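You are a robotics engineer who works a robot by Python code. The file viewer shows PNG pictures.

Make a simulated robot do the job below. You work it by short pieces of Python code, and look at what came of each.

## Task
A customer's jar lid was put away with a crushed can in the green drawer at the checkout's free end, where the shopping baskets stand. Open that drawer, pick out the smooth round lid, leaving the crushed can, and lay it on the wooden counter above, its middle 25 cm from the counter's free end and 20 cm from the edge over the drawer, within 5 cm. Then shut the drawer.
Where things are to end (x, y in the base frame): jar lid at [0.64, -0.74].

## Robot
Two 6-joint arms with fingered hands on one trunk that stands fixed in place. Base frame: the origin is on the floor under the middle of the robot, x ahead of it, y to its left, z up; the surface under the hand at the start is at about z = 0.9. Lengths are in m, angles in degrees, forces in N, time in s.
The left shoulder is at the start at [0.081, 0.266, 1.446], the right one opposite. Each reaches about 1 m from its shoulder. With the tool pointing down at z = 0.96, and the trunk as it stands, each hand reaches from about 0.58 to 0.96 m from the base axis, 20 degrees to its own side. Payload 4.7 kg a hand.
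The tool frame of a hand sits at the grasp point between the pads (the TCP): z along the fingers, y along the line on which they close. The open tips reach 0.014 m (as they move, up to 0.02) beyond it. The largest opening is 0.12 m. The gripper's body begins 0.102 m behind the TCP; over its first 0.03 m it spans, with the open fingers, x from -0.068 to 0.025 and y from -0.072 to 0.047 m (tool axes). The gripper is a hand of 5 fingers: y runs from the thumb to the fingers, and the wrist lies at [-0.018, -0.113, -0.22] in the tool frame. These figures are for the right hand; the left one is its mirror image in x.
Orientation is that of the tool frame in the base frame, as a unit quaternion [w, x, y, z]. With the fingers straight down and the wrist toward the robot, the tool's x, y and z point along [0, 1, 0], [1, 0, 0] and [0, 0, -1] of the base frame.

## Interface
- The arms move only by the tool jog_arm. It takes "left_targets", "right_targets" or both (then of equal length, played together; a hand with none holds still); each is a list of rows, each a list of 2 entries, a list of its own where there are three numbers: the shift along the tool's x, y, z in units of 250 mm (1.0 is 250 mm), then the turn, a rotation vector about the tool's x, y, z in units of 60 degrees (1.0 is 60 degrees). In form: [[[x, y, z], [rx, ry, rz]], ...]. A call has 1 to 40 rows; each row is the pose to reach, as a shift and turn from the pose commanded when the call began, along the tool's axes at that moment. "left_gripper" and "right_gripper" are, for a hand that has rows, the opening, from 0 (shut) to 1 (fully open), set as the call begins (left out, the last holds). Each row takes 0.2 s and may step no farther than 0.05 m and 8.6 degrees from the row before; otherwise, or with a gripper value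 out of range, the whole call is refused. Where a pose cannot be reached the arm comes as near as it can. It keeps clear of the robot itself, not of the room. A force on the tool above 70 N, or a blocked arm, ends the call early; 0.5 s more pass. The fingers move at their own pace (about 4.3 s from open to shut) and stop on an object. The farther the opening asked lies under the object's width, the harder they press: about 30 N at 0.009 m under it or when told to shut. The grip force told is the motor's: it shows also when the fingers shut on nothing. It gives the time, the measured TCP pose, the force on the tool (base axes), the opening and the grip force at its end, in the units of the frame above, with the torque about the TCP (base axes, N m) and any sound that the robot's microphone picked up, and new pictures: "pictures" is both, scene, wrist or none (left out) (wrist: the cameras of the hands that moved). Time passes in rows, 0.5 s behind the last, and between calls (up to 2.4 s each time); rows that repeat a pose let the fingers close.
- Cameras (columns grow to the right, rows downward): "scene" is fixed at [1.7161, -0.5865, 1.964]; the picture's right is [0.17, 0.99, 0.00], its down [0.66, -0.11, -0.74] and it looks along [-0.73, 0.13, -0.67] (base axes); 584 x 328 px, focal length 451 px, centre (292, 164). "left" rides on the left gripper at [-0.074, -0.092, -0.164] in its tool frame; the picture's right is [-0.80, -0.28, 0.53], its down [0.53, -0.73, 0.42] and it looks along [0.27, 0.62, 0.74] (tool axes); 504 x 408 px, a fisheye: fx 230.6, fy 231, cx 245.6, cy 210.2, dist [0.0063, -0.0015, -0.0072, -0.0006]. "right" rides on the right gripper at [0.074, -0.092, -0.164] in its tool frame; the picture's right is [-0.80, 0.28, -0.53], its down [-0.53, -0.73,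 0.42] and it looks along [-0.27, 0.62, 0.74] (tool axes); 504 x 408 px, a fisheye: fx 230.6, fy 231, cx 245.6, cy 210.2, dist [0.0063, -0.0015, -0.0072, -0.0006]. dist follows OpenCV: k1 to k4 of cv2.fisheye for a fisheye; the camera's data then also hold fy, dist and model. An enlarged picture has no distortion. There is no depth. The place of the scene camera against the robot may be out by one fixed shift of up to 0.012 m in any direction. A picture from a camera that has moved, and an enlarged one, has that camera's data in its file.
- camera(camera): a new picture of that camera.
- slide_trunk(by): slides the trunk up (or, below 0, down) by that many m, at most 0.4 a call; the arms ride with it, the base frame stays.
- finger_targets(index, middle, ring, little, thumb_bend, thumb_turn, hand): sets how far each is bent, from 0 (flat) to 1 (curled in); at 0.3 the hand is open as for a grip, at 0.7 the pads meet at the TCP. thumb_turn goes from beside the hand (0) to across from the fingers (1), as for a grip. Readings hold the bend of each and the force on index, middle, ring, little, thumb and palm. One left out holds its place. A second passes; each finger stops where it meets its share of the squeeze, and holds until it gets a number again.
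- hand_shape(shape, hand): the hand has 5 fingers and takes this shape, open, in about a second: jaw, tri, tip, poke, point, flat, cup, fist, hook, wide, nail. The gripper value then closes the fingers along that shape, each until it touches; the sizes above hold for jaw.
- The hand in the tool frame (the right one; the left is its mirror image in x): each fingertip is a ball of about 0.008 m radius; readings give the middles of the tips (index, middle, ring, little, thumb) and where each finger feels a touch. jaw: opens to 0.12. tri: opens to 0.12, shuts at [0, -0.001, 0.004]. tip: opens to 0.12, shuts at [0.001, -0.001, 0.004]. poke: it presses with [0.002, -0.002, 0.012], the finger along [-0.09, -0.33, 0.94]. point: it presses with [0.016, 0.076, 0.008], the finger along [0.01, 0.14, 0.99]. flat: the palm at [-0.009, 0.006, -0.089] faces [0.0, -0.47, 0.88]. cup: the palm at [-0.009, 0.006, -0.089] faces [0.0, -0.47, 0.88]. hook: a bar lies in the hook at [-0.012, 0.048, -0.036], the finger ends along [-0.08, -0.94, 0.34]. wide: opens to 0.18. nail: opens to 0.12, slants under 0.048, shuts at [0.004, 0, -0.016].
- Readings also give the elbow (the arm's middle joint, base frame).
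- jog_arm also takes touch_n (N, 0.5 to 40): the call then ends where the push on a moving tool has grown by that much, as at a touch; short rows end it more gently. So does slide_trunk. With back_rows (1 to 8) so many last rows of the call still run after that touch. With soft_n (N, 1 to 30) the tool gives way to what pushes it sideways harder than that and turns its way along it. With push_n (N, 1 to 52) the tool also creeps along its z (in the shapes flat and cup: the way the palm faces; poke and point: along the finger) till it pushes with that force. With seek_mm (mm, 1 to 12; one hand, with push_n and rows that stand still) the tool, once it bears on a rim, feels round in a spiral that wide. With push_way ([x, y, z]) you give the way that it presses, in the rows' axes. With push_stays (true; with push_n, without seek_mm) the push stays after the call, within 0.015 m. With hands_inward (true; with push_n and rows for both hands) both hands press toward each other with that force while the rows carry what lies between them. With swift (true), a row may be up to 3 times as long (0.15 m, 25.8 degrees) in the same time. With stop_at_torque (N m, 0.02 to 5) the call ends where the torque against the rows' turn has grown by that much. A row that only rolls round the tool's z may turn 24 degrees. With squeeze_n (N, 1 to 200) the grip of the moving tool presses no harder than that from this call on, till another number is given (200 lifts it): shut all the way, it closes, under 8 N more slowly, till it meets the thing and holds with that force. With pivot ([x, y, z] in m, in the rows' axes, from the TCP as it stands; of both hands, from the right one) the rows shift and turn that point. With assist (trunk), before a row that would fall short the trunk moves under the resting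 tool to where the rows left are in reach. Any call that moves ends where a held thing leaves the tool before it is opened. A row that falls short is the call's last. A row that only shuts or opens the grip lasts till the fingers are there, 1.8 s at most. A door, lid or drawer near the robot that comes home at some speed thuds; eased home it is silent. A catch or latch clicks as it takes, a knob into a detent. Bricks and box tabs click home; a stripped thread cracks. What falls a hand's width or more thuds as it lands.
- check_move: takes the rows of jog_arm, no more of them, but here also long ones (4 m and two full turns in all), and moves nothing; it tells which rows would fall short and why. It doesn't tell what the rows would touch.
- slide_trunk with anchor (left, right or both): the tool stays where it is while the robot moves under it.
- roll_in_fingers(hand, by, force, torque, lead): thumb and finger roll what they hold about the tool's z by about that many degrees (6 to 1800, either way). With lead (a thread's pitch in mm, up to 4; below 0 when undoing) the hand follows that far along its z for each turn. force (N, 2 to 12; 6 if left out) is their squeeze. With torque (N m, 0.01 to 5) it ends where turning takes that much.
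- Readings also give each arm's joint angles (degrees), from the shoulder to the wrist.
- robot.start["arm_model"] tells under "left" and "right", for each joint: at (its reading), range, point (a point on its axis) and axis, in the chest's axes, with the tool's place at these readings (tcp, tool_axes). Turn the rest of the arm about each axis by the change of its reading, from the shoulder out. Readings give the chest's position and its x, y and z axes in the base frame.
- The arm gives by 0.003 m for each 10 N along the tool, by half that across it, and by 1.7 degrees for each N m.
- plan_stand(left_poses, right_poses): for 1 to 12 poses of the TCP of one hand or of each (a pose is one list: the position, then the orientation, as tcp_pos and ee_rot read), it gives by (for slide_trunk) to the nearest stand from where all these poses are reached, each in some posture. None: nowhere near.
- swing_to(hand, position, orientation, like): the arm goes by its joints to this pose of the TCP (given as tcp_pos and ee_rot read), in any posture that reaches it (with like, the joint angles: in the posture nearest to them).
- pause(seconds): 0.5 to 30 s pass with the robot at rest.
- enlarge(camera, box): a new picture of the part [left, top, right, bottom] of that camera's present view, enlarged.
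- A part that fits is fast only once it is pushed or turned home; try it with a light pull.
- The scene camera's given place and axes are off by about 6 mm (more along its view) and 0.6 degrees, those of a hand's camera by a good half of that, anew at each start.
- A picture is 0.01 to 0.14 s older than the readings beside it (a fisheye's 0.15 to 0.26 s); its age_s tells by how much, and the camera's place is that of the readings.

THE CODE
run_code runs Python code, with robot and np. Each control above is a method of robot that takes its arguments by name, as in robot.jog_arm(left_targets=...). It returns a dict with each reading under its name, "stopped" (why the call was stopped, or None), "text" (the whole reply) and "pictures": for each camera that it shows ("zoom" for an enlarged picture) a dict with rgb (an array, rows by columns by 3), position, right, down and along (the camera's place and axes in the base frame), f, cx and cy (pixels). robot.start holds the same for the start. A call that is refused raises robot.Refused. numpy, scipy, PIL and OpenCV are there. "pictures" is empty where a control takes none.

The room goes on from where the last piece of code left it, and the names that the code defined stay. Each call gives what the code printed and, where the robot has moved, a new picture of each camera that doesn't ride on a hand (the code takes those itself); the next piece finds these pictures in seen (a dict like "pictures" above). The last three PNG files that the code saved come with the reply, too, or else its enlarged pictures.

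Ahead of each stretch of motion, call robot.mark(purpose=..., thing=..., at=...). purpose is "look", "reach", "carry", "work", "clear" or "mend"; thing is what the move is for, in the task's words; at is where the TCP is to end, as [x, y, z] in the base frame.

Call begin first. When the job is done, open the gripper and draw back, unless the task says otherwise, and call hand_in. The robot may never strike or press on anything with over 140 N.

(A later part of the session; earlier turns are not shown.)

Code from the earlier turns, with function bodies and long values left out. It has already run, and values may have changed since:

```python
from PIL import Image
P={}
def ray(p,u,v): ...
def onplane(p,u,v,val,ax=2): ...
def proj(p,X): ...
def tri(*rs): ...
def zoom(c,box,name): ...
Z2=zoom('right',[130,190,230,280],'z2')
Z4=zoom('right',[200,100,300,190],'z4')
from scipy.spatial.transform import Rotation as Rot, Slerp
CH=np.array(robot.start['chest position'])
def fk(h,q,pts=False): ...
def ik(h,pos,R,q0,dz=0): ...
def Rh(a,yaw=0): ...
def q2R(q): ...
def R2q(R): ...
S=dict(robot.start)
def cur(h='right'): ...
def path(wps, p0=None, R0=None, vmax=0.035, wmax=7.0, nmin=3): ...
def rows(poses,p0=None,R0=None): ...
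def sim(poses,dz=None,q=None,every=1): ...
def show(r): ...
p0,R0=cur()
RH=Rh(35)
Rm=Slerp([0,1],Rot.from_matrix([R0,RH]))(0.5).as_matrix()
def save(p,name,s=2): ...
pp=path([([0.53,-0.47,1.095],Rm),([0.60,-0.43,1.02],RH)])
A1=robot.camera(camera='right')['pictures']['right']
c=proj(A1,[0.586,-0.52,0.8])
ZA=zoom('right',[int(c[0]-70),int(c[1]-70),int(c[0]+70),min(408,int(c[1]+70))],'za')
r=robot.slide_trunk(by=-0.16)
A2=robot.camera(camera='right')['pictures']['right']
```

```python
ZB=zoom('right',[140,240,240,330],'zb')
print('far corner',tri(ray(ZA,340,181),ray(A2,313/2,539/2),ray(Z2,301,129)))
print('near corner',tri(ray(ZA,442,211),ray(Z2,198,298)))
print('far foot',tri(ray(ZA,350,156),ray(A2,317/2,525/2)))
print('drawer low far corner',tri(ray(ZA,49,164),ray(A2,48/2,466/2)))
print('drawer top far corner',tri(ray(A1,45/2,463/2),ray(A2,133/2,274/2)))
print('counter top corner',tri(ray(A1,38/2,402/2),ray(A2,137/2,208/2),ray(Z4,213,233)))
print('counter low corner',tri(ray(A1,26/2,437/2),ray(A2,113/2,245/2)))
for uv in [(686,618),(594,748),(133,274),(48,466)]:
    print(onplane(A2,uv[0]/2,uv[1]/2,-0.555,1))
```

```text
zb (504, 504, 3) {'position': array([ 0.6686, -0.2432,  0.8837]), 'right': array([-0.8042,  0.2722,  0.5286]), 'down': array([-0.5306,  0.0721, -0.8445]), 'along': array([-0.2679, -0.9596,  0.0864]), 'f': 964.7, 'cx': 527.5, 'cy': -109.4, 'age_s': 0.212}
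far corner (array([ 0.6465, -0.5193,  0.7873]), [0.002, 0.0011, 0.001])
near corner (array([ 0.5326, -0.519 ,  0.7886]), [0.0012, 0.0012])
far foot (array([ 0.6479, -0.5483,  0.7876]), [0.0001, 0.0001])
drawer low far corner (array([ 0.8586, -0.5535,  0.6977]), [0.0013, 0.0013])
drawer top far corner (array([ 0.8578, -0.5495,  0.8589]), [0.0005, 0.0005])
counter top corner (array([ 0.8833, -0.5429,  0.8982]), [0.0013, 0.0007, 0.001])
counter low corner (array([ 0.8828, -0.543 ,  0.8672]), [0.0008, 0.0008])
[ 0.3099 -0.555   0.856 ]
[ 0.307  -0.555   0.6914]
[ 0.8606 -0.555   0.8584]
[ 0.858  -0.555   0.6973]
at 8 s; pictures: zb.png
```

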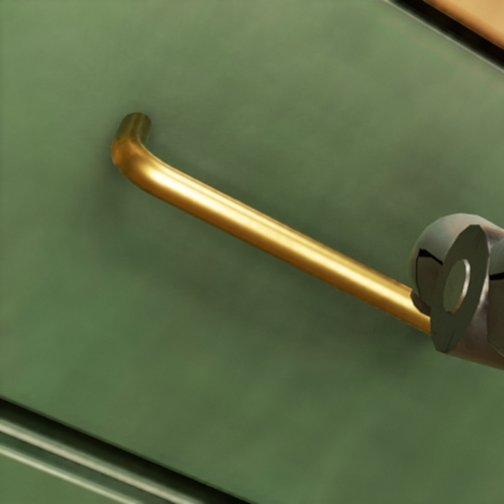

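```python
def line_yz(obs):
    A=[];b=[]
    for p,uv in obs:
        o,d=ray(p,*uv); n=np.array([-d[2],d[1]]); n/=np.linalg.norm(n); A.append(n); b.append(n@o[1:])
    A=np.array(A);b=np.array(b);s=np.linalg.lstsq(A,b,rcond=None)[0]; return s,A@s-b
print(line_yz([(ZB,(170,187)),(ZB,(400,304)),(ZA,(355,187)),(ZA,(430,209))]))
print(line_yz([(ZB,(170,187)),(ZB,(400,304)),(ZA,(355,187)),(ZA,(430,209)),(Z2,(210,270)),(Z2,(280,158))]))
print('foot',tri(ray(ZA,350,156),ray(ZB,137,126)))
print('foot2',onplane(ZA,446,189,0.788))
```

```text
(array([-0.5192,  0.7853]), array([ 0.0003, -0.0003, -0.0003,  0.0003]))
(array([-0.5183,  0.7858]), array([ 0.0001, -0.0005, -0.0001,  0.0006, -0.0004,  0.0002]))
foot (array([ 0.6478, -0.5496,  0.7865]), [0.0001, 0.0001])
foot2 [ 0.5283 -0.5469  0.788 ]
at 8 s; pictures: none, as the robot has not moved
```

```python
G=np.array([0.606,-0.518,0.786])+0.004*RH[:,2]
robot.mark(purpose='reach',thing='green drawer handle',at=G.tolist())
pp=path([(G-0.06*RH[:,2],RH),(G-0.018*RH[:,2],RH)],vmax=0.025)
r=robot.jog_arm(right_targets=rows(pp),right_gripper=0.27); show(r)
if r['stopped'] is None:
    pp=path([(G,RH)],vmax=0.01,nmin=2)
    r=robot.jog_arm(right_targets=rows(pp),touch_n=5); show(r)
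A3=robot.camera(camera='right')['pictures']['right']; save(A3,'a3')
ZC=zoom('right',[180,210,300,330],'zc')
ZD=zoom('scene',[225,165,305,225],'zd')
```

```text
stopped: None
t: 9.5
right_tcp_pos: [0.6054, -0.5074, 0.7927]
right_ee_rot: [0.463, 0.886, 0.0, 0.0]
right_contact_force: [0.3, 0.4, -0.3]
right_wrist_torque: [0.02, -0.03, -0.03]
right_gripper_width: 0.0346
right_gripper_force: 0.0
right_shape: jaw
right_bend: [0.59, 0.59, 0.59, 0.59, 0.58, 1.0]
right_finger forces: [0.0, 0.1, 0.0, 0.0, 0.0, 0.1]
right_fingertips: [[0.0067, 0.0252, 0.0044], [-0.0121, 0.025, 0.0046], [-0.034, 0.0256, 0.0003], [-0.0505, 0.0279, -0.0157], [0.0, -0.0254, 0.0026]]
right_joint angles: [22.4, 4.0, 0.0, 61.5, -86.5, -94.6, 97.1]
right_elbow: [0.2662, -0.2817, 0.8998]
right joints allow a turn about the tool's z of: [40.0, -200.0]
trunk travel left (down, up): [-0.76, 0.18]
chest position: [0.006, 0.0005, 1.2824]
chest axes: [[1.0, 0.0, -0.0042], [0.0, 1.0, 0.0], [0.0042, 0.0, 1.0]]
stopped: None
t: 10.8
right_tcp_pos: [0.6077, -0.5186, 0.7831]
right_ee_rot: [0.465, 0.885, -0.001, 0.0]
right_contact_force: [-1.3, 4.9, 1.4]
right_wrist_torque: [-0.24, 0.0, -0.06]
right_gripper_width: 0.0346
right_gripper_force: 0.0
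right_shape: jaw
right_bend: [0.59, 0.6, 0.59, 0.59, 0.58, 1.0]
right_finger forces: [0.3, 4.1, 0.0, 0.1, 0.0, 0.0]
right_fingertips: [[0.0067, 0.0252, 0.0044], [-0.0135, 0.0241, 0.0037], [-0.034, 0.0256, 0.0003], [-0.0505, 0.0279, -0.0157], [0.0, -0.0254, 0.0026]]
right_touch: [[0.0115, 0.026, 0.0142], [-0.0134, 0.0462, -0.0003], -, -, -]
right_joint angles: [22.8, 5.1, 0.0, 59.0, -85.6, -94.1, 99.3]
right_elbow: [0.2713, -0.29, 0.9045]
right joints allow a turn about the tool's z of: [60.0, -210.0]
trunk travel left (down, up): [-0.76, 0.18]
chest position: [0.0046, 0.0004, 1.2827]
chest axes: [[1.0, 0.0004, -0.0039], [-0.0004, 1.0, -0.0008], [0.0039, 0.0008, 1.0]]
zc (504, 504, 3) {'position': array([ 0.6814, -0.3319,  0.8009]), 'right': array([-0.8048,  0.2733,  0.5269]), 'down': array([-0.5303,  0.0675, -0.8451]), 'along': array([-0.2666, -0.9595,  0.0907]), 'f': 856.3, 'cx': 276.5, 'cy': 0.8, 'age_s': 0.189}
zd (328, 584, 3) {'position': array([ 1.7161, -0.5865,  1.964 ]), 'right': array([0.1681, 0.9858, 0.    ]), 'down': array([ 0.6576, -0.1121, -0.745 ]), 'along': array([-0.7343,  0.1252, -0.6671]), 'f': 2463.2, 'cx': 439.6, 'cy': -5.5, 'age_s': 0.124}
at 11 s; pictures: scene, a3.png, zc.png, zd.png
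```

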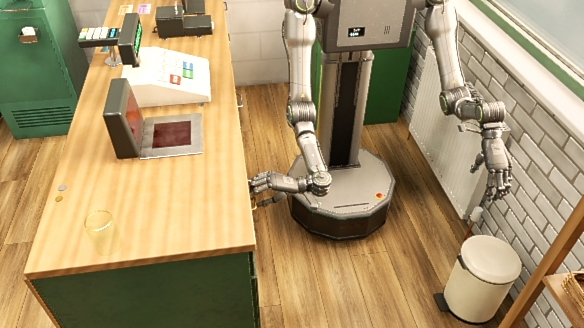

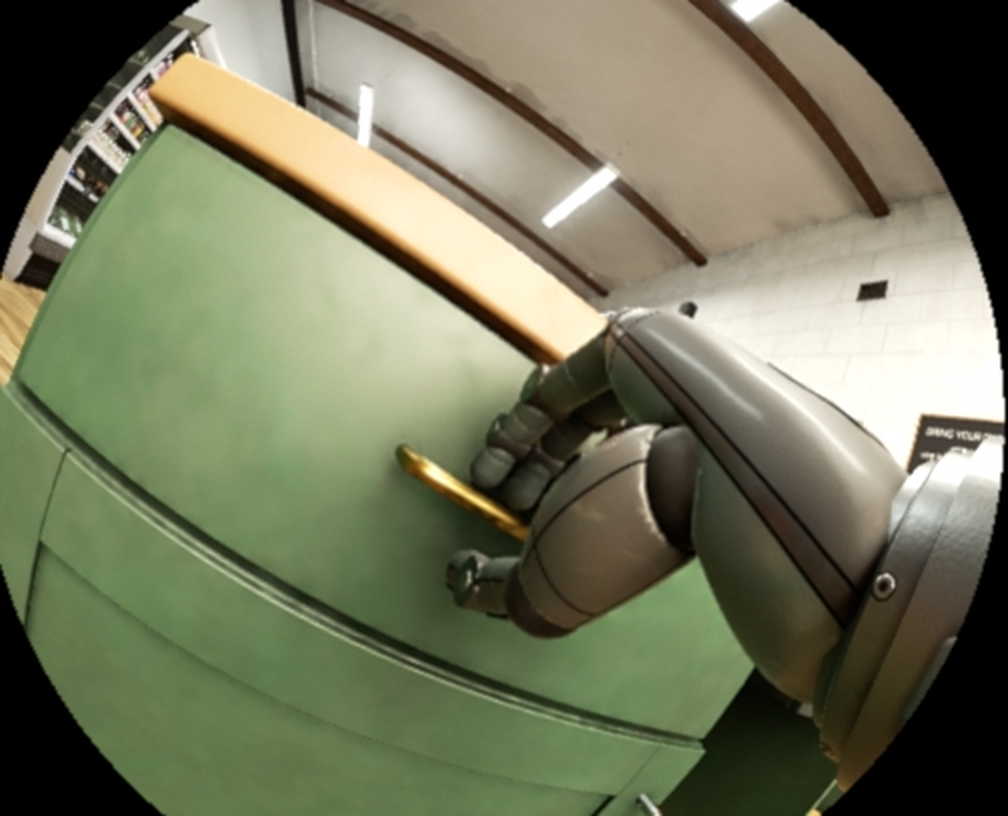

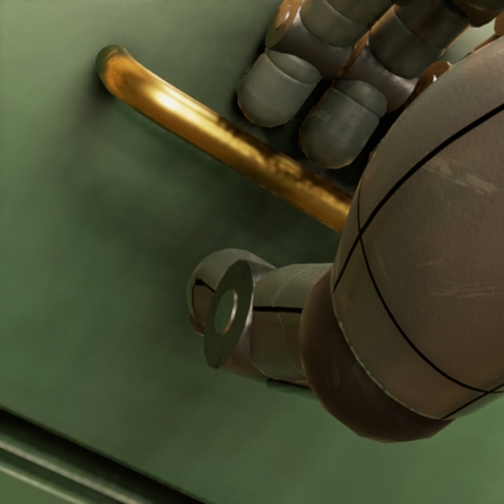

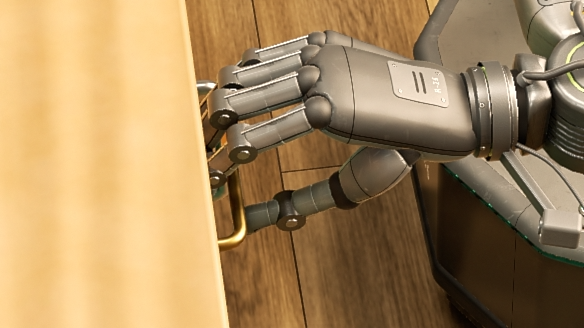

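```python
ZERO=[[0,0,0],[0,0,0]]
r=robot.jog_arm(right_targets=[ZERO],right_gripper=0.0); show(r)
ZC=zoom('right',[180,210,300,330],'zc')
ZD=zoom('scene',[225,165,305,225],'zd')
```

```text
stopped: None
t: 12.8
right_tcp_pos: [0.607, -0.5213, 0.7815]
right_ee_rot: [0.462, 0.887, 0.002, -0.006]
right_contact_force: [-0.5, -2.9, 0.6]
right_mean force: [-0.1, 0.05, 0.72]
right_wrist_torque: [0.04, 0.38, -0.06]
right_gripper_width: 0.0
right_gripper_force: 30.0
right_shape: jaw
right_bend: [0.71, 0.72, 0.71, 0.71, 0.71, 1.0]
right_finger forces: [16.2, 0.0, 3.4, 7.4, 25.1, 0.0]
right_fingertips: [[0.0063, 0.0045, 0.0042], [-0.0121, 0.0032, 0.0034], [-0.0325, 0.0074, -0.0003], [-0.0517, 0.0094, -0.0145], [0.0005, -0.0047, 0.0031]]
right_touch: [[0.0057, 0.0029, -0.0033], -, [-0.0333, 0.004, -0.0059], [-0.0503, 0.0048, -0.0122], [0.0008, -0.0014, -0.0036]]
right_joint angles: [22.7, 5.3, 0.0, 59.0, -85.1, -93.9, 98.7]
right_elbow: [0.2702, -0.2933, 0.9016]
right joints allow a turn about the tool's z of: [60.0, -210.0]
trunk travel left (down, up): [-0.76, 0.18]
chest position: [0.0051, -0.0003, 1.2829]
chest axes: [[1.0, -0.0001, -0.0045], [0.0001, 1.0, 0.0005], [0.0045, -0.0005, 1.0]]
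zc (504, 504, 3) {'position': array([ 0.681 , -0.3365,  0.7988]), 'right': array([-0.797 ,  0.2693,  0.5407]), 'down': array([-0.5426,  0.0739, -0.8367]), 'along': array([-0.2652, -0.9602,  0.0872]), 'f': 856.3, 'cx': 276.5, 'cy': 0.8, 'age_s': 0.199}
zd (328, 584, 3) {'position': array([ 1.7161, -0.5865,  1.964 ]), 'right': array([0.1681, 0.9858, 0.    ]), 'down': array([ 0.6576, -0.1121, -0.745 ]), 'along': array([-0.7343,  0.1252, -0.6671]), 'f': 2463.2, 'cx': 439.6, 'cy': -5.5, 'age_s': 0.101}
at 13 s; pictures: scene, zc.png, zd.png
```

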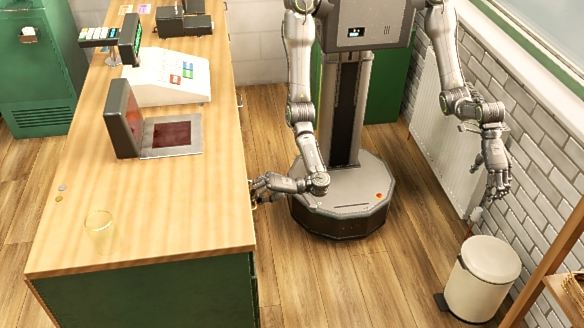

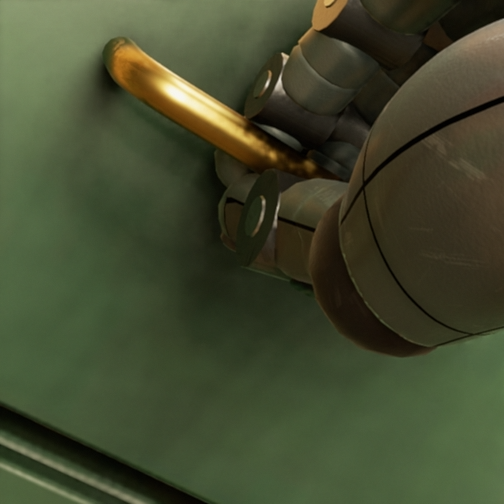

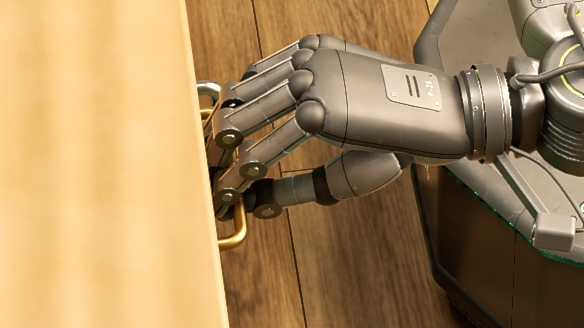

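```python
p0,R0=cur(); GH=p0.copy()
robot.mark(purpose='work',thing='green drawer',at=(p0+[0,0.22,0]).tolist())
pp=path([(p0+[0,0.22,0],R0)],vmax=0.016)
r=robot.jog_arm(right_targets=rows(pp),soft_n=10); show(r)
ZD=zoom('scene',[220,140,370,290],'zd')
A4=robot.camera(camera='right')['pictures']['right']; save(A4,'a4')
```

```text
stopped: None
t: 15.8
right_tcp_pos: [0.6067, -0.3389, 0.782]
right_ee_rot: [0.463, 0.886, 0.003, -0.007]
right_contact_force: [-1.2, -2.6, 0.4]
right_wrist_torque: [0.01, 0.36, -0.02]
right_gripper_width: 0.0
right_gripper_force: 30.3
right_shape: jaw
right_bend: [0.71, 0.72, 0.71, 0.71, 0.71, 1.0]
right_finger forces: [16.4, 3.9, 3.5, 7.4, 27.3, 0.0]
right_fingertips: [[0.0077, 0.0035, 0.004], [-0.0129, 0.003, 0.0025], [-0.0322, 0.0061, 0.0005], [-0.0497, 0.0077, -0.0147], [0.0005, -0.0047, 0.0031]]
right_touch: [[0.0068, 0.0037, -0.0028], [-0.0101, 0.0002, -0.002], [-0.0327, 0.004, -0.006], [-0.0499, 0.0039, -0.0114], [0.0011, -0.0023, -0.0048]]
right_joint angles: [27.6, -10.2, 0.0, 50.7, -96.4, -104.2, 102.0]
right_elbow: [0.2849, -0.1767, 0.9194]
right hand out of reach, approached as far as the arm can: row 13 (row 13: the arm would meet the robot's body; short by 0.006 m and 0.0 degrees)
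right joints allow a turn about the tool's z of: [10.0, 0.0]
trunk travel left (down, up): [-0.76, 0.18]
chest position: [0.0063, -0.0002, 1.2836]
chest axes: [[1.0, -0.0001, -0.0045], [0.0001, 1.0, -0.0004], [0.0045, 0.0004, 1.0]]
zd (328, 584, 3) {'position': array([ 1.7161, -0.5865,  1.964 ]), 'right': array([0.1681, 0.9858, 0.    ]), 'down': array([ 0.6576, -0.1121, -0.745 ]), 'along': array([-0.7343,  0.1252, -0.6671]), 'f': 985.3, 'cx': 285.4, 'cy': 52.5, 'age_s': 0.109}
at 16 s; pictures: scene, zd.png, a4.png
```

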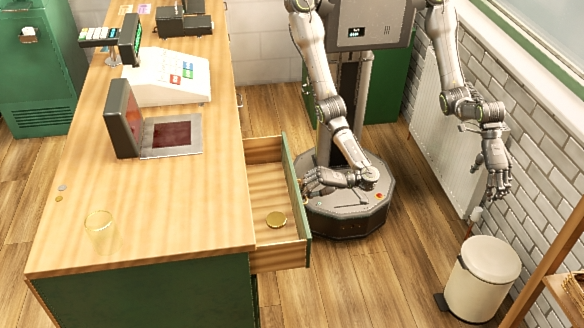

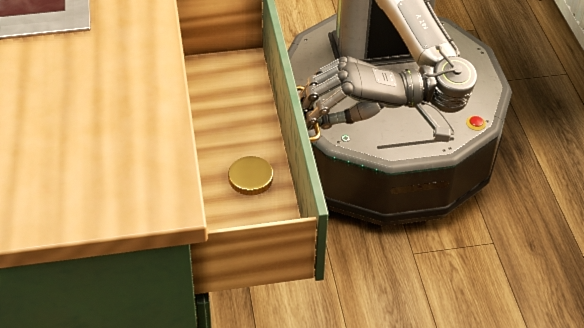

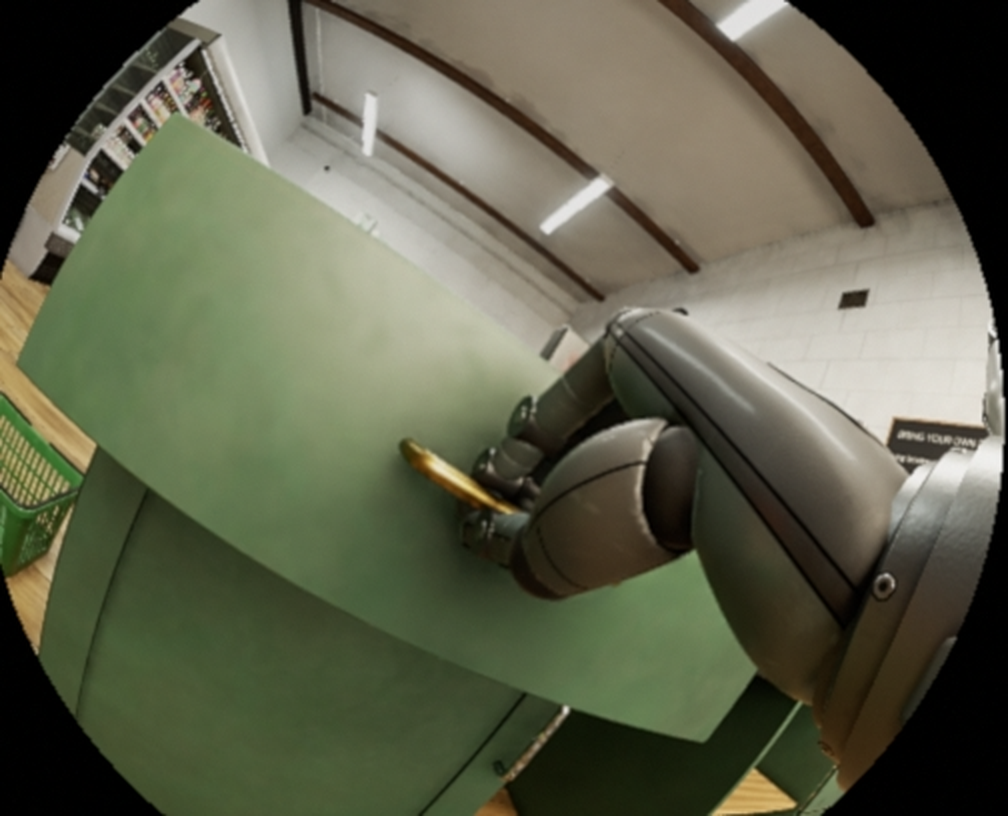

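```python
ZL=zoom('scene',[246,192,306,247],'zl')
for z in [0.70,0.72,0.74]:
    print(z,onplane(ZD,251,172,z),np.linalg.norm(onplane(ZD,229,174,z)-onplane(ZD,273,171,z)))
print('front top',onplane(ZD,327,214,0.858),onplane(ZD,318,215,0.858))
print('side top',[onplane(ZD,260,226,z) for z in (0.82,0.83,0.84)])
print('floor far edge',[onplane(ZD,225,52,z) for z in (0.70,0.71,0.72)])
p0,R0=cur()
for yw,da in [(0,0),(0,10),(8,0),(15,0),(15,10),(25,0)]:
    Rn=Rot.from_euler('z',yw,degrees=True).as_matrix()@Rot.from_euler('x',da,degrees=True).as_matrix()@R0
    sl=Slerp([0,1],Rot.from_matrix([R0,Rn]))
    pp=[(p0+[0,0.01*(i+1),0],sl((i+1)/10).as_matrix()) for i in range(10)]
    print(yw,da,robot.check_move(right_targets=rows(pp))['text'].split('right fingertips')[0]); sim(pp,every=9)
```

```text
zl (328, 584, 3) {'position': array([ 1.7161, -0.5865,  1.964 ]), 'right': array([0.1681, 0.9858, 0.    ]), 'down': array([ 0.6576, -0.1121, -0.745 ]), 'along': array([-0.7343,  0.1252, -0.6671]), 'f': 2687.1, 'cx': 387.4, 'cy': -167.0, 'age_s': 0.109}
0.7 [ 0.614  -0.4577  0.7   ] 0.07461238580368033
0.72 [ 0.6315 -0.4597  0.72  ] 0.0734318100789386
0.74 [ 0.6489 -0.4618  0.74  ] 0.07225123435419678
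front top [ 0.8481 -0.3785  0.858 ] [ 0.8477 -0.3914  0.858 ]
side top [array([ 0.8235, -0.4718,  0.82  ]), array([ 0.8313, -0.4728,  0.83  ]), array([ 0.8391, -0.4738,  0.84  ])]
floor far edge [array([ 0.3038, -0.4636,  0.7   ]), array([ 0.315 , -0.4646,  0.71  ]), array([ 0.3262, -0.4655,  0.72  ])]
0 0 right hand would fall short: row 1, 2, 3, 4, 5, 6, 7, 8, 9, 10 (row 1: the arm would meet the robot's body; short by 0.008 m and 0.0 degrees; the last pose is in reach with the trunk moved by -0.55 m; with assist the robot looks for a place from which the rows are in reach)

0 [ 0.607 -0.329  0.782] [  29.  -11.    0.   47.  -96. -105.  104.] 0.0 elb [ 0.29 -0.17  0.93] wr [ 0.59 -0.08  0.81]
9 [ 0.607 -0.239  0.782] [  38.  -16.    0.   30.  -93. -113.  113.] 0.0 elb [ 0.33 -0.12  0.97] wr [0.59 0.01 0.81]
0 10 right hand would fall short: row 1, 2, 3, 4, 5, 6, 7, 8, 9, 10 (row 1: the arm would meet the robot's body; short by 0.008 m and 1.0 degrees; the last pose is in reach with the trunk moved by -0.5 m; with assist the robot looks for a place from which the rows are in reach)

0 [ 0.607 -0.329  0.782] [  29.  -11.    0.   48.  -95. -105.  103.] 0.0 elb [ 0.29 -0.17  0.93] wr [ 0.59 -0.08  0.82]
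9 [ 0.607 -0.239  0.782] [  32.  -17.    0.   48.  -91. -108.  103.] 0.0 elb [ 0.3  -0.12  0.95] wr [ 0.59 -0.    0.86]
8 0 right hand would fall short: row 1, 2, 3, 4, 5, 6, 7, 8, 9, 10 (row 1: the arm would meet the robot's body; short by 0.009 m and 1.0 degrees; the last pose is in reach with the trunk moved by -0.6 m; with assist the robot looks for a place from which the rows are in reach)

0 [ 0.607 -0.329  0.782] [  28.  -11.    0.   48.  -96. -104.  103.] 0.0 elb [ 0.29 -0.17  0.93] wr [ 0.59 -0.08  0.81]
9 [ 0.607 -0.239  0.782] [  28.  -18.    0.   45. -103. -103.  105.] 0.0 elb [ 0.27 -0.11  0.94] wr [0.56 0.   0.81]
15 0 right hand would fall short: row 1, 2, 3, 4, 5, 6, 7, 8, 9, 10 (row 1: the arm would meet the robot's body; short by 0.009 m and 1.0 degrees; the last pose is in reach with the trunk moved by -0.65 m; with assist the robot looks for a place from which the rows are in reach)

0 [ 0.607 -0.329  0.782] [  28.  -11.    0.   49.  -97. -104.  103.] 0.0 elb [ 0.29 -0.17  0.92] wr [ 0.58 -0.08  0.81]
9 [ 0.607 -0.239  0.782] [  21.  -20.    0.   55. -109.  -93.  102.] 0.0 elb [ 0.23 -0.11  0.92] wr [ 0.53 -0.01  0.81]
15 10 right hand would fall short: row 1, 2, 3, 4, 5, 6, 7, 8, 9, 10 (row 1: the arm would meet the robot's body; short by 0.009 m and 2.0 degrees; the last pose is in reach with the trunk moved by -0.6 m; with assist the robot looks for a place from which the rows are in reach)

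0 [ 0.607 -0.329  0.782] [  28.  -11.    0.   50.  -96. -103.  102.] 0.0 elb [ 0.28 -0.17  0.92] wr [ 0.58 -0.08  0.82]
9 [ 0.607 -0.239  0.782] [  19.  -21.    0.   65. -101.  -89.   94.] 0.0 elb [ 0.22 -0.1   0.92] wr [ 0.53 -0.02  0.86]
25 0 right hand would fall short: row 1, 2, 3, 4, 5, 6, 7, 8, 9, 10 (row 1: the arm would meet the robot's body; short by 0.009 m and 2.0 degrees; the last pose is in reach with the trunk moved by -0.65 m; with assist the robot looks for a place from which the rows are in reach)

0 [ 0.607 -0.329  0.782] [  27.  -11.    0.   50.  -98. -102.  102.] 0.0 elb [ 0.28 -0.17  0.92] wr [ 0.58 -0.08  0.81]
9 [ 0.607 -0.239  0.782] [  13.  -22.    0.   65. -115.  -78.  100.] 0.0 elb [ 0.18 -0.1   0.9 ] wr [ 0.49 -0.02  0.81]
at 16 s; pictures: scene, zl.png
```

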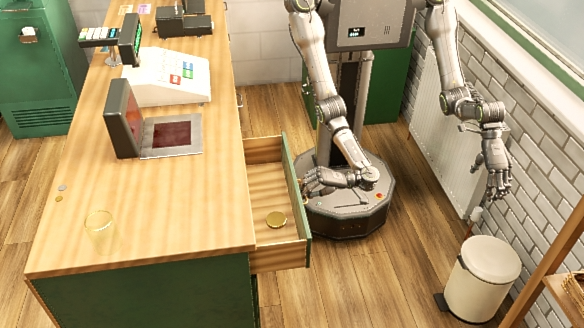

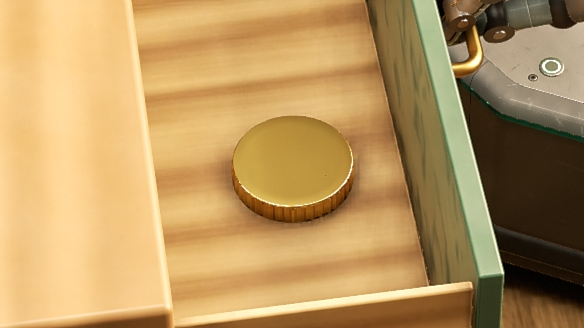

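```python
import re
ZH=zoom('scene',[295,150,395,215],'zh')
p0,R0=cur()
def RX(a): return Rot.from_euler('x',a,degrees=True).as_matrix()
def RY(a): return Rot.from_euler('y',a,degrees=True).as_matrix()
def RZ(a): return Rot.from_euler('z',a,degrees=True).as_matrix()
for dzz in [0,0.04]:
  for yw,da,ro in [(0,0,0),(0,10,0),(0,20,0),(0,-10,0),(10,0,0),(20,0,0),(-10,0,0),(-10,10,0),(-15,10,0),(-20,20,0),(0,0,15),(0,0,-15)]:
    Rn=RZ(yw)@RY(ro)@RX(da)@R0
    pp=[(p0+[0,0.005*i-0.01,dzz],Rn) for i in range(16)]
    t=robot.check_move(right_targets=rows(pp))['text']
    m=re.search(r'\(row (\d+): ([^;]*)',t)
    print(dzz,yw,da,ro,(round(0.005*(int(m.group(1))-2)-0.01,3),m.group(2)) if m else 'all')
```

```text
zh (328, 584, 3) {'position': array([ 1.7161, -0.5865,  1.964 ]), 'right': array([0.1681, 0.9858, 0.    ]), 'down': array([ 0.6576, -0.1121, -0.745 ]), 'along': array([-0.7343,  0.1252, -0.6671]), 'f': 2273.7, 'cx': 24.6, 'cy': 70.6, 'age_s': 0.109}
0 0 0 0 (0.005, "the arm would meet the robot's body")
0 0 10 0 (-0.015, "the arm would meet the robot's body")
0 0 20 0 (-0.015, "the arm would meet the robot's body")
0 0 -10 0 (0.055, "the arm would meet the robot's body")
0 10 0 0 (-0.015, "the arm would meet the robot's body")
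0 20 0 0 (-0.015, "the arm would meet the robot's body")
0 -10 0 0 (0.02, 'joint 5 at its end (1 is at the shoulder)')
0 -10 10 0 (0.055, "the arm would meet the robot's body")
0 -15 10 0 (-0.01, 'joint 5 at its end (1 is at the shoulder)')
0 -20 20 0 (-0.015, 'joint 5 at its end (1 is at the shoulder)')
0 0 0 15 (0.02, "the arm would meet the robot's body")
0 0 0 -15 (-0.005, "the arm would meet the robot's body")
0.04 0 0 0 (-0.015, "the arm would meet the robot's body")
0.04 0 10 0 (-0.015, "the arm would meet the robot's body")
0.04 0 20 0 (-0.015, "the arm would meet the robot's body")
0.04 0 -10 0 (0.005, "the arm would meet the robot's body")
0.04 10 0 0 (-0.015, "the arm would meet the robot's body")
0.04 20 0 0 (-0.015, "the arm would meet the robot's body")
0.04 -10 0 0 (0.025, 'joint 5 at its end (1 is at the shoulder)')
0.04 -10 10 0 (0.04, "the arm would meet the robot's body")
0.04 -15 10 0 (-0.015, 'joint 5 at its end (1 is at the shoulder)')
0.04 -20 20 0 (-0.015, 'joint 5 at its end (1 is at the shoulder)')
0.04 0 0 15 (-0.005, "the arm would meet the robot's body")
0.04 0 0 -15 (-0.015, "the arm would meet the robot's body")
at 16 s; pictures: scene, zh.png
```

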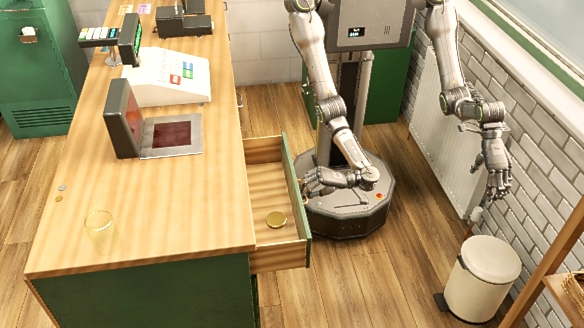

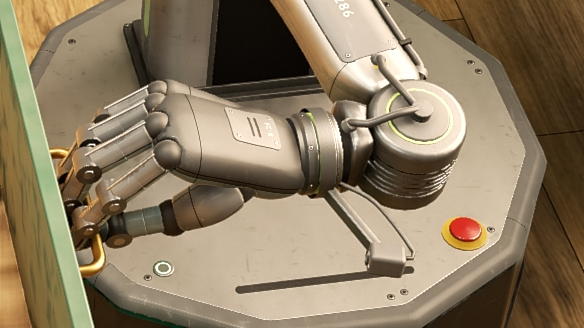

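```python
RD=np.array([[0,1,0],[1,0,0],[0,0,-1.]]).T
def mid(Ra,Rb,t): return Slerp([0,1],Rot.from_matrix([Ra,Rb]))(t).as_matrix()
p0,R0=cur()
RG=RZ(5)@RD
Rb=Rh(26)
w=[([0.617,-0.308,0.795],Rb),([0.665,-0.305,0.86],Rh(26)),([0.69,-0.35,0.935],mid(Rb,RG,0.25)),([0.66,-0.43,0.95],mid(Rb,RG,0.7)),([0.637,-0.446,0.92],RG)]
pp=path(w); print(len(pp)); sim(pp,every=2)
print(robot.check_move(right_targets=rows(pp))['text'])
for dz in [-0.16,-0.04]:
    print(dz)
    sim([(np.array([0.637,-0.446,0.724]),RG),(np.array([0.64,-0.74,0.915]),RG),(np.array([0.64,-0.74,0.915]),RZ(-25)@RD)],dz,[20,20,0,90,0,-80,10])
```

```text
22
0 [ 0.608 -0.328  0.784] [  30.  -11.    0.   44.  -97. -106.  106.] 0.0 elb [ 0.3  -0.17  0.93] wr [ 0.59 -0.08  0.81]
2 [ 0.629 -0.306  0.81 ] [  38.  -11.    0.   29.  -98. -112.  112.] 0.0 elb [ 0.34 -0.16  0.97] wr [ 0.61 -0.06  0.8 ]
4 [ 0.668 -0.305  0.867] [  39.  -10.    0.   39. -101. -108.  100.] 0.0 elb [ 0.35 -0.16  0.97] wr [ 0.64 -0.06  0.87]
6 [ 0.684 -0.326  0.912] [  30.  -11.    0.   68. -101.  -90.   76.] 0.0 elb [ 0.3  -0.17  0.93] wr [ 0.62 -0.09  0.94]
8 [ 0.69  -0.352  0.936] [ 25.  -9.   0.  86. -88. -78.  57.] 0.0 elb [ 0.27 -0.19  0.91] wr [ 0.59 -0.13  1.  ]
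10 [ 0.685 -0.377  0.943] [ 22.  -4.   0.  99. -68. -75.  39.] 0.0 elb [ 0.26 -0.22  0.9 ] wr [ 0.56 -0.19  1.04]
12 [ 0.676 -0.402  0.947] [ 21.   4.   0. 109. -45. -79.  26.] 0.0 elb [ 0.26 -0.29  0.9 ] wr [ 0.53 -0.25  1.08]
14 [ 0.665 -0.423  0.95 ] [ 20.  16.   0. 115. -22. -87.  21.] 0.0 elb [ 0.26 -0.37  0.91] wr [ 0.51 -0.31  1.11]
16 [ 0.656 -0.434  0.949] [ 20.  27.   0. 115.   1. -90.  20.] 0.0 elb [ 0.25 -0.45  0.94] wr [ 0.5  -0.37  1.14]
18 [ 0.647 -0.442  0.938] [ 19.  36.   0. 112.  22. -87.  19.] 0.0 elb [ 0.24 -0.51  0.97] wr [ 0.51 -0.43  1.14]
20 [ 0.639 -0.446  0.923] [ 19.  41.   0. 107.  37. -84.  13.] 0.0 elb [ 0.24 -0.54  1.  ] wr [ 0.52 -0.47  1.14]
21 [ 0.637 -0.446  0.92 ] [ 19.  42.   0. 105.  40. -83.  11.] 0.0 elb [ 0.24 -0.54  1.  ] wr [ 0.53 -0.47  1.14]
right hand would fall short: row 1, 7, 8, 9, 10, 11, 12, 13, 14, 15, 16, 17, 18, 19, 20, 21, 22 (row 1: the arm would meet the robot's body; short by 0.004 m and 1.0 degrees; another posture of the arm reaches the last pose; with assist the robot looks for a place from which the rows are in reach)
right fingertips at the last pose, as now bent (base frame): [[0.639, -0.438, 0.918], [0.639, -0.459, 0.919], [0.644, -0.478, 0.922], [0.648, -0.495, 0.936], [0.63, -0.447, 0.919]]
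-0.16
0 [ 0.637 -0.446  0.724] [ 13.  29.   0.  85.  31. -61.  -4.] 0.0 elb [ 0.2  -0.47  0.93] wr [ 0.53 -0.47  0.94]
1 [ 0.64  -0.74   0.915] [ 24.  61.   0.  59.  72. -63. -29.] 0.0 elb [ 0.23 -0.63  1.12] wr [ 0.53 -0.77  1.14]
2 [ 0.64  -0.74   0.915] [ 20.  60.   0.  72.  47. -64.  17.] 0.0 elb [ 0.21 -0.63  1.1 ] wr [ 0.53 -0.71  1.14]
-0.04
0 [ 0.637 -0.446  0.724] [ 14.  23.   0.  64.  33. -44. -16.] 0.0 elb [ 0.21 -0.43  1.03] wr [ 0.53 -0.47  0.94]
1 [ 0.64  -0.74   0.915] [ 25.  53.   0.  43.  73. -54. -43.] 0.0 elb [ 0.26 -0.59  1.19] wr [ 0.53 -0.77  1.14]
2 [ 0.64  -0.74   0.915] [ 19.  51.   0.  60.  42. -52.  10.] 0.0 elb [ 0.23 -0.59  1.16] wr [ 0.53 -0.71  1.14]
at 16 s; pictures: scene
```

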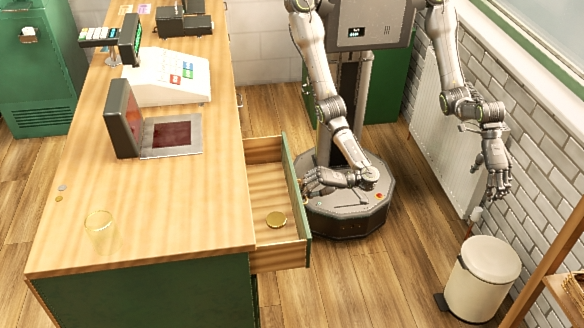

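```python
p0,R0=cur()
Rb=Rh(26)
pp=[(p0,R0),(p0,mid(R0,Rb,0.1)),(p0+[0,0.002,0],mid(R0,Rb,0.25)),(p0+[0.002,0.008,0.003],mid(R0,Rb,0.5)),(p0+[0.006,0.018,0.008],mid(R0,Rb,0.75)),(p0+[0.011,0.028,0.012],mid(R0,Rb,0.95)),(p0+[0.014,0.033,0.014],Rb)]
t=robot.check_move(right_targets=rows(pp))['text']; print(t)
if t.startswith('every'):
    robot.mark(purpose='clear',thing='green drawer handle',at=pp[-1][0].tolist())
    r=robot.jog_arm(right_targets=rows(pp),right_gripper=0.24); show(r)
    ZD=zoom('scene',[250,150,370,240],'zd')
```

```text
every row is in reach
right fingertips at the last pose, as now bent (base frame): [[0.629, -0.311, 0.8], [0.608, -0.309, 0.798], [0.589, -0.308, 0.803], [0.571, -0.296, 0.811], [0.621, -0.305, 0.793]]
stopped: None
t: 19.6
right_tcp_pos: [0.6201, -0.3054, 0.7973]
right_ee_rot: [0.527, 0.85, -0.004, 0.006]
right_contact_force: [-0.1, 0.1, 0.3]
right_wrist_torque: [0.0, 0.02, 0.0]
right_gripper_width: 0.0297
right_gripper_force: 0.1
right_shape: jaw
right_bend: [0.61, 0.6, 0.61, 0.61, 0.6, 1.0]
right_finger forces: [0.0, 0.1, 0.1, 0.0, 0.1, 0.1]
right_fingertips: [[0.008, 0.0225, 0.0041], [-0.0135, 0.0234, 0.005], [-0.0331, 0.0231, 0.0001], [-0.051, 0.026, -0.0148], [-0.0004, -0.0256, 0.0042]]
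right_joint angles: [35.7, -11.3, 0.0, 32.4, -99.5, -111.7, 112.0]
right_elbow: [0.3285, -0.1536, 0.9551]
right joints allow a turn about the tool's z of: [0.0, 0.0]
trunk travel left (down, up): [-0.76, 0.18]
chest position: [0.0061, 0.0002, 1.2836]
chest axes: [[1.0, 0.0, -0.0044], [0.0, 1.0, -0.0008], [0.0044, 0.0008, 1.0]]
zd (328, 584, 3) {'position': array([ 1.7161, -0.5865,  1.964 ]), 'right': array([0.1681, 0.9858, 0.    ]), 'down': array([ 0.6576, -0.1121, -0.745 ]), 'along': array([-0.7343,  0.1252, -0.6671]), 'f': 1642.1, 'cx': 226.4, 'cy': 51.0, 'age_s': 0.114}
at 20 s; pictures: scene, zd.png
```

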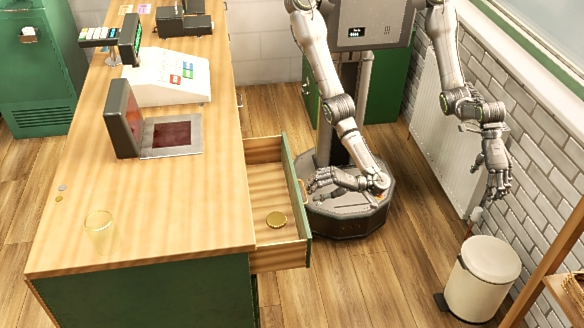

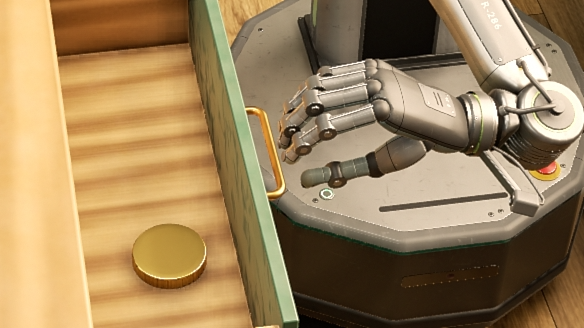

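```python
robot.mark(purpose='reach',thing='jar lid',at=[0.637,-0.446,0.724])
r=robot.slide_trunk(by=0.14); show(r)
p0,R0=cur()
w=[([0.635,-0.385,0.95],mid(R0,RG,0.2)),([0.64,-0.435,0.95],mid(R0,RG,0.62)),([0.637,-0.446,0.91],RG)]
pp=path(w); sim(pp,every=3)
t=robot.check_move(right_targets=rows(pp))['text']; print(t)
if t.startswith('every'):
    r=robot.jog_arm(right_targets=rows(pp),right_gripper=0.85); show(r)
    B1=robot.camera(camera='right')['pictures']['right']; save(B1,'b1')
```

```text
stopped: None
t: 22.0
right_tcp_pos: [0.6205, -0.3066, 0.936]
right_ee_rot: [0.529, 0.849, -0.004, 0.007]
right_contact_force: [0.2, -0.6, 0.3]
right_wrist_torque: [-0.01, 0.0, 0.02]
right_gripper_width: 0.0297
right_gripper_force: 0.0
right_shape: jaw
right_bend: [0.61, 0.6, 0.61, 0.61, 0.6, 1.0]
right_finger forces: [0.0, 0.0, 0.0, 0.0, 0.0, 0.1]
right_fingertips: [[0.008, 0.0225, 0.0041], [-0.0135, 0.0234, 0.005], [-0.0331, 0.0231, 0.0001], [-0.051, 0.026, -0.0148], [0.0003, -0.0239, 0.0038]]
right_joint angles: [35.8, -11.2, 0.0, 32.2, -99.4, -111.8, 112.2]
right_elbow: [0.3286, -0.1543, 1.0933]
trunk travel left (down, up): [-0.9, 0.04]
chest position: [0.0071, 0.0004, 1.4227]
chest axes: [[1.0, 0.0, -0.0046], [0.0, 1.0, -0.0008], [0.0046, 0.0008, 1.0]]
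0 [ 0.622 -0.317  0.938] [  34.  -11.    0.   36. -100. -108.  109.] 0.0 elb [ 0.32 -0.16  1.09] wr [ 0.6  -0.07  0.94]
3 [ 0.635 -0.382  0.95 ] [ 18.  -8.   0.  71. -97. -81.  84.] 0.0 elb [ 0.23 -0.2   1.03] wr [ 0.55 -0.15  0.99]
6 [ 0.638 -0.413  0.95 ] [ 11.  -3.   0.  91. -74. -65.  59.] 0.0 elb [ 0.18 -0.24  1.01] wr [ 0.51 -0.22  1.04]
9 [ 0.64  -0.432  0.95 ] [  9.   7.   0. 102. -40. -64.  34.] 0.0 elb [ 0.17 -0.32  1.01] wr [ 0.49 -0.3   1.09]
12 [ 0.64  -0.441  0.944] [  9.  20.   0. 104.  -7. -68.  21.] 0.0 elb [ 0.18 -0.41  1.03] wr [ 0.49 -0.38  1.13]
15 [ 0.638 -0.446  0.92 ] [ 12.  29.   0.  96.  23. -67.   6.] 0.0 elb [ 0.19 -0.47  1.07] wr [ 0.51 -0.45  1.13]
17 [ 0.637 -0.446  0.91 ] [ 13.  31.   0.  92.  32. -67.  -0.] 0.0 elb [ 0.2  -0.48  1.08] wr [ 0.53 -0.47  1.13]
right hand would fall short: row 2, 3, 4, 5, 6, 7, 8, 9, 10, 11, 12, 13, 14, 15, 16, 17, 18 (row 2: the arm would meet the robot's body; short by 0.019 m and 4.0 degrees; another posture of the arm reaches the last pose; with assist the robot looks for a place from which the rows are in reach)
right fingertips at the last pose, as now bent (base frame): [[0.659, -0.436, 0.907], [0.661, -0.457, 0.906], [0.663, -0.476, 0.911], [0.667, -0.494, 0.926], [0.613, -0.448, 0.907]]
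at 22 s; pictures: scene
```

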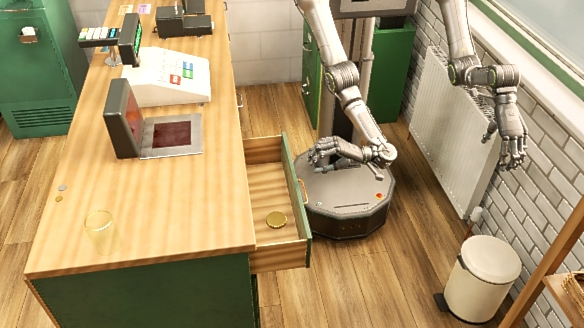

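```python
w=[([0.645,-0.40,0.95],mid(R0,RG,0.09)),([0.66,-0.445,0.955],mid(R0,RG,0.45)),([0.637,-0.446,0.91],RG)]
pp=path(w); sim(pp,every=2)
t=robot.check_move(right_targets=rows(pp))['text']; print(t)
if t.startswith('every'):
    r=robot.jog_arm(right_targets=rows(pp),right_gripper=0.85); show(r)
    B1=robot.camera(camera='right')['pictures']['right']; save(B1,'b1')
```

```text
0 [ 0.624 -0.32   0.938] [  35.  -10.    0.   33.  -99. -110.  111.] 0.0 elb [ 0.33 -0.16  1.09] wr [ 0.6  -0.07  0.94]
2 [ 0.639 -0.38   0.947] [  28.   -6.    0.   50. -100.  -98.  100.] 0.0 elb [ 0.3  -0.2   1.06] wr [ 0.6  -0.14  0.96]
4 [ 0.649 -0.413  0.952] [ 22.  -4.   0.  65. -96. -84.  88.] 0.0 elb [ 0.26 -0.22  1.04] wr [ 0.58 -0.18  0.98]
6 [ 0.656 -0.433  0.954] [ 16.  -2.   0.  79. -84. -72.  73.] 0.0 elb [ 0.22 -0.25  1.02] wr [ 0.55 -0.22  1.02]
8 [ 0.66  -0.444  0.955] [ 13.   2.   0.  90. -66. -65.  56.] 0.0 elb [ 0.2  -0.28  1.02] wr [ 0.53 -0.26  1.05]
10 [ 0.66  -0.445  0.954] [ 11.   7.   0.  97. -46. -64.  41.] 0.0 elb [ 0.19 -0.32  1.01] wr [ 0.51 -0.3   1.09]
12 [ 0.658 -0.446  0.949] [ 11.  14.   0. 101. -25. -65.  29.] 0.0 elb [ 0.19 -0.36  1.02] wr [ 0.5  -0.34  1.11]
14 [ 0.653 -0.446  0.939] [ 11.  21.   0. 101.  -5. -67.  20.] 0.0 elb [ 0.19 -0.41  1.04] wr [ 0.5  -0.38  1.13]
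16 [ 0.647 -0.446  0.926] [ 12.  27.   0.  98.  14. -67.  11.] 0.0 elb [ 0.19 -0.46  1.06] wr [ 0.51 -0.43  1.13]
18 [ 0.639 -0.446  0.913] [ 13.  31.   0.  93.  29. -67.   2.] 0.0 elb [ 0.2  -0.48  1.07] wr [ 0.52 -0.47  1.13]
19 [ 0.637 -0.446  0.91 ] [ 13.  31.   0.  92.  32. -67.  -0.] 0.0 elb [ 0.2  -0.48  1.08] wr [ 0.53 -0.47  1.13]
every row is in reach
right fingertips at the last pose, as now bent (base frame): [[0.659, -0.436, 0.907], [0.661, -0.457, 0.906], [0.663, -0.476, 0.911], [0.667, -0.494, 0.926], [0.613, -0.448, 0.907]]
stopped: None
t: 26.9
right_tcp_pos: [0.6365, -0.4478, 0.9114]
right_ee_rot: [0.0, 0.676, 0.737, 0.001]
right_contact_force: [-0.5, -0.7, -0.6]
right_wrist_torque: [-0.01, 0.04, 0.02]
right_gripper_width: 0.1031
right_gripper_force: 0.0
right_shape: jaw
right_bend: [0.36, 0.36, 0.36, 0.39, 0.35, 0.98]
right_finger forces: [0.0, 0.1, 0.0, 0.0, 0.1, 0.0]
right_fingertips: [[0.0084, 0.0588, 0.0051], [-0.0128, 0.0586, 0.0054], [-0.0328, 0.0605, -0.0001], [-0.0495, 0.0588, -0.0182], [0.0008, -0.061, 0.0038]]
right_joint angles: [12.7, 31.9, 0.0, 92.9, 32.5, -67.2, 0.4]
right_elbow: [0.1952, -0.4862, 1.0776]
right joints allow a turn about the tool's z of: [110.0, -150.0]
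trunk travel left (down, up): [-0.9, 0.04]
chest position: [0.0054, -0.0011, 1.4226]
chest axes: [[1.0, 0.0, -0.004], [0.0, 1.0, 0.0008], [0.004, -0.0008, 1.0]]
at 27 s; pictures: scene, b1.png
```

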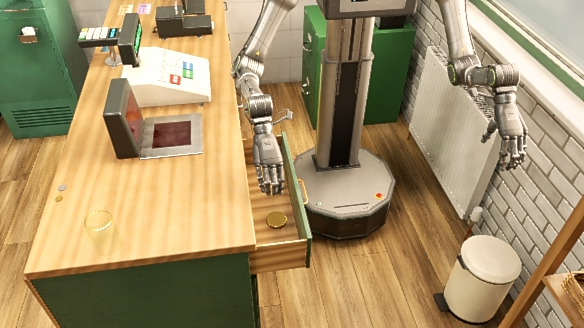

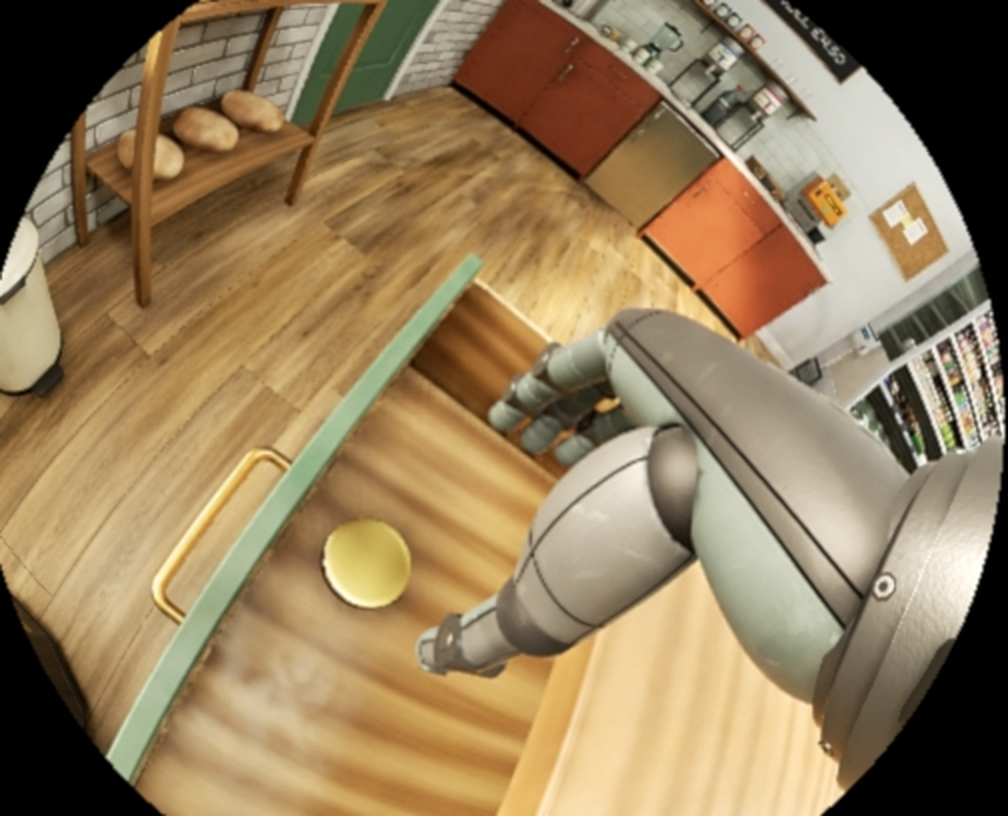

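```python
ZE=zoom('right',[143,242,223,322],'ze')
ZF=zoom('scene',[246,192,306,247],'zf')
ZG=zoom('scene',[225,85,315,200],'zg')
print(tri(ray(B1,367.5/2,562/2),ray(ZL,293,161)))
for z in [0.71,0.72,0.73,0.74]:
    print(z,onplane(B1,367.5/2,562/2,z),onplane(ZL,293,161,z))
print('front top',[onplane(B1,u/2,v/2,0.858) for u,v in [(482,262),(131,783),(290,465),(310,482),(108,757)]])
print('counter edge',[onplane(B1,u/2,v/2,0.898) for u,v in [(590,650),(537,810)]],[onplane(B1,u/2,v/2,0.867) for u,v in [(553,662),(499,812)]])
print('floor corner',tri(ray(B1,411/2,365/2),ray(B1,411/2,365/2)) if 0 else [onplane(B1,411/2,365/2,x,0) for x in (0.83,0.84,0.85)],onplane(B1,474/2,281/2,0.835))
```

```text
ze (504, 504, 3) {'position': array([ 0.5375, -0.3821,  1.0744]), 'right': array([ 0.348 , -0.7769,  0.5246]), 'down': array([-0.6822, -0.5937, -0.4267]), 'along': array([ 0.643 , -0.2095, -0.7367]), 'f': 1178.2, 'cx': 617.0, 'cy': -164.2, 'age_s': 0.2}
zf (328, 584, 3) {'position': array([ 1.7161, -0.5865,  1.964 ]), 'right': array([0.1681, 0.9858, 0.    ]), 'down': array([ 0.6576, -0.1121, -0.745 ]), 'along': array([-0.7343,  0.1252, -0.6671]), 'f': 2687.1, 'cx': 387.4, 'cy': -167.0, 'age_s': 0.102}
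zg (328, 584, 3) {'position': array([ 1.7161, -0.5865,  1.964 ]), 'right': array([0.1681, 0.9858, 0.    ]), 'down': array([ 0.6576, -0.1121, -0.745 ]), 'along': array([-0.7343,  0.1252, -0.6671]), 'f': 1285.2, 'cx': 354.7, 'cy': 225.3, 'age_s': 0.102}
(array([ 0.6444, -0.4524,  0.7297]), [0.0093, 0.0093])
0.71 [ 0.6525 -0.4467  0.71  ] [ 0.6244 -0.4593  0.71  ]
0.72 [ 0.6493 -0.4449  0.72  ] [ 0.6331 -0.4603  0.72  ]
0.73 [ 0.6461 -0.4432  0.73  ] [ 0.6418 -0.4613  0.73  ]
0.74 [ 0.643  -0.4414  0.74  ] [ 0.6505 -0.4624  0.74  ]
front top [array([ 0.857 , -0.3754,  0.858 ]), array([ 0.45  , -0.3768,  0.858 ]), array([ 0.624 , -0.3627,  0.858 ]), array([ 0.6231, -0.3757,  0.858 ]), array([ 0.4546, -0.3632,  0.858 ])]
counter edge [array([ 0.6103, -0.5322,  0.898 ]), array([ 0.5253, -0.5329,  0.898 ])] [array([ 0.606 , -0.5352,  0.867 ]), array([ 0.5167, -0.5364,  0.867 ])]
floor corner [array([ 0.83  , -0.3822,  0.7323]), array([ 0.84  , -0.3822,  0.7206]), array([ 0.85  , -0.3822,  0.7089])] [ 0.8605 -0.3801  0.835 ]
at 27 s; pictures: ze.png, zf.png, zg.png
```

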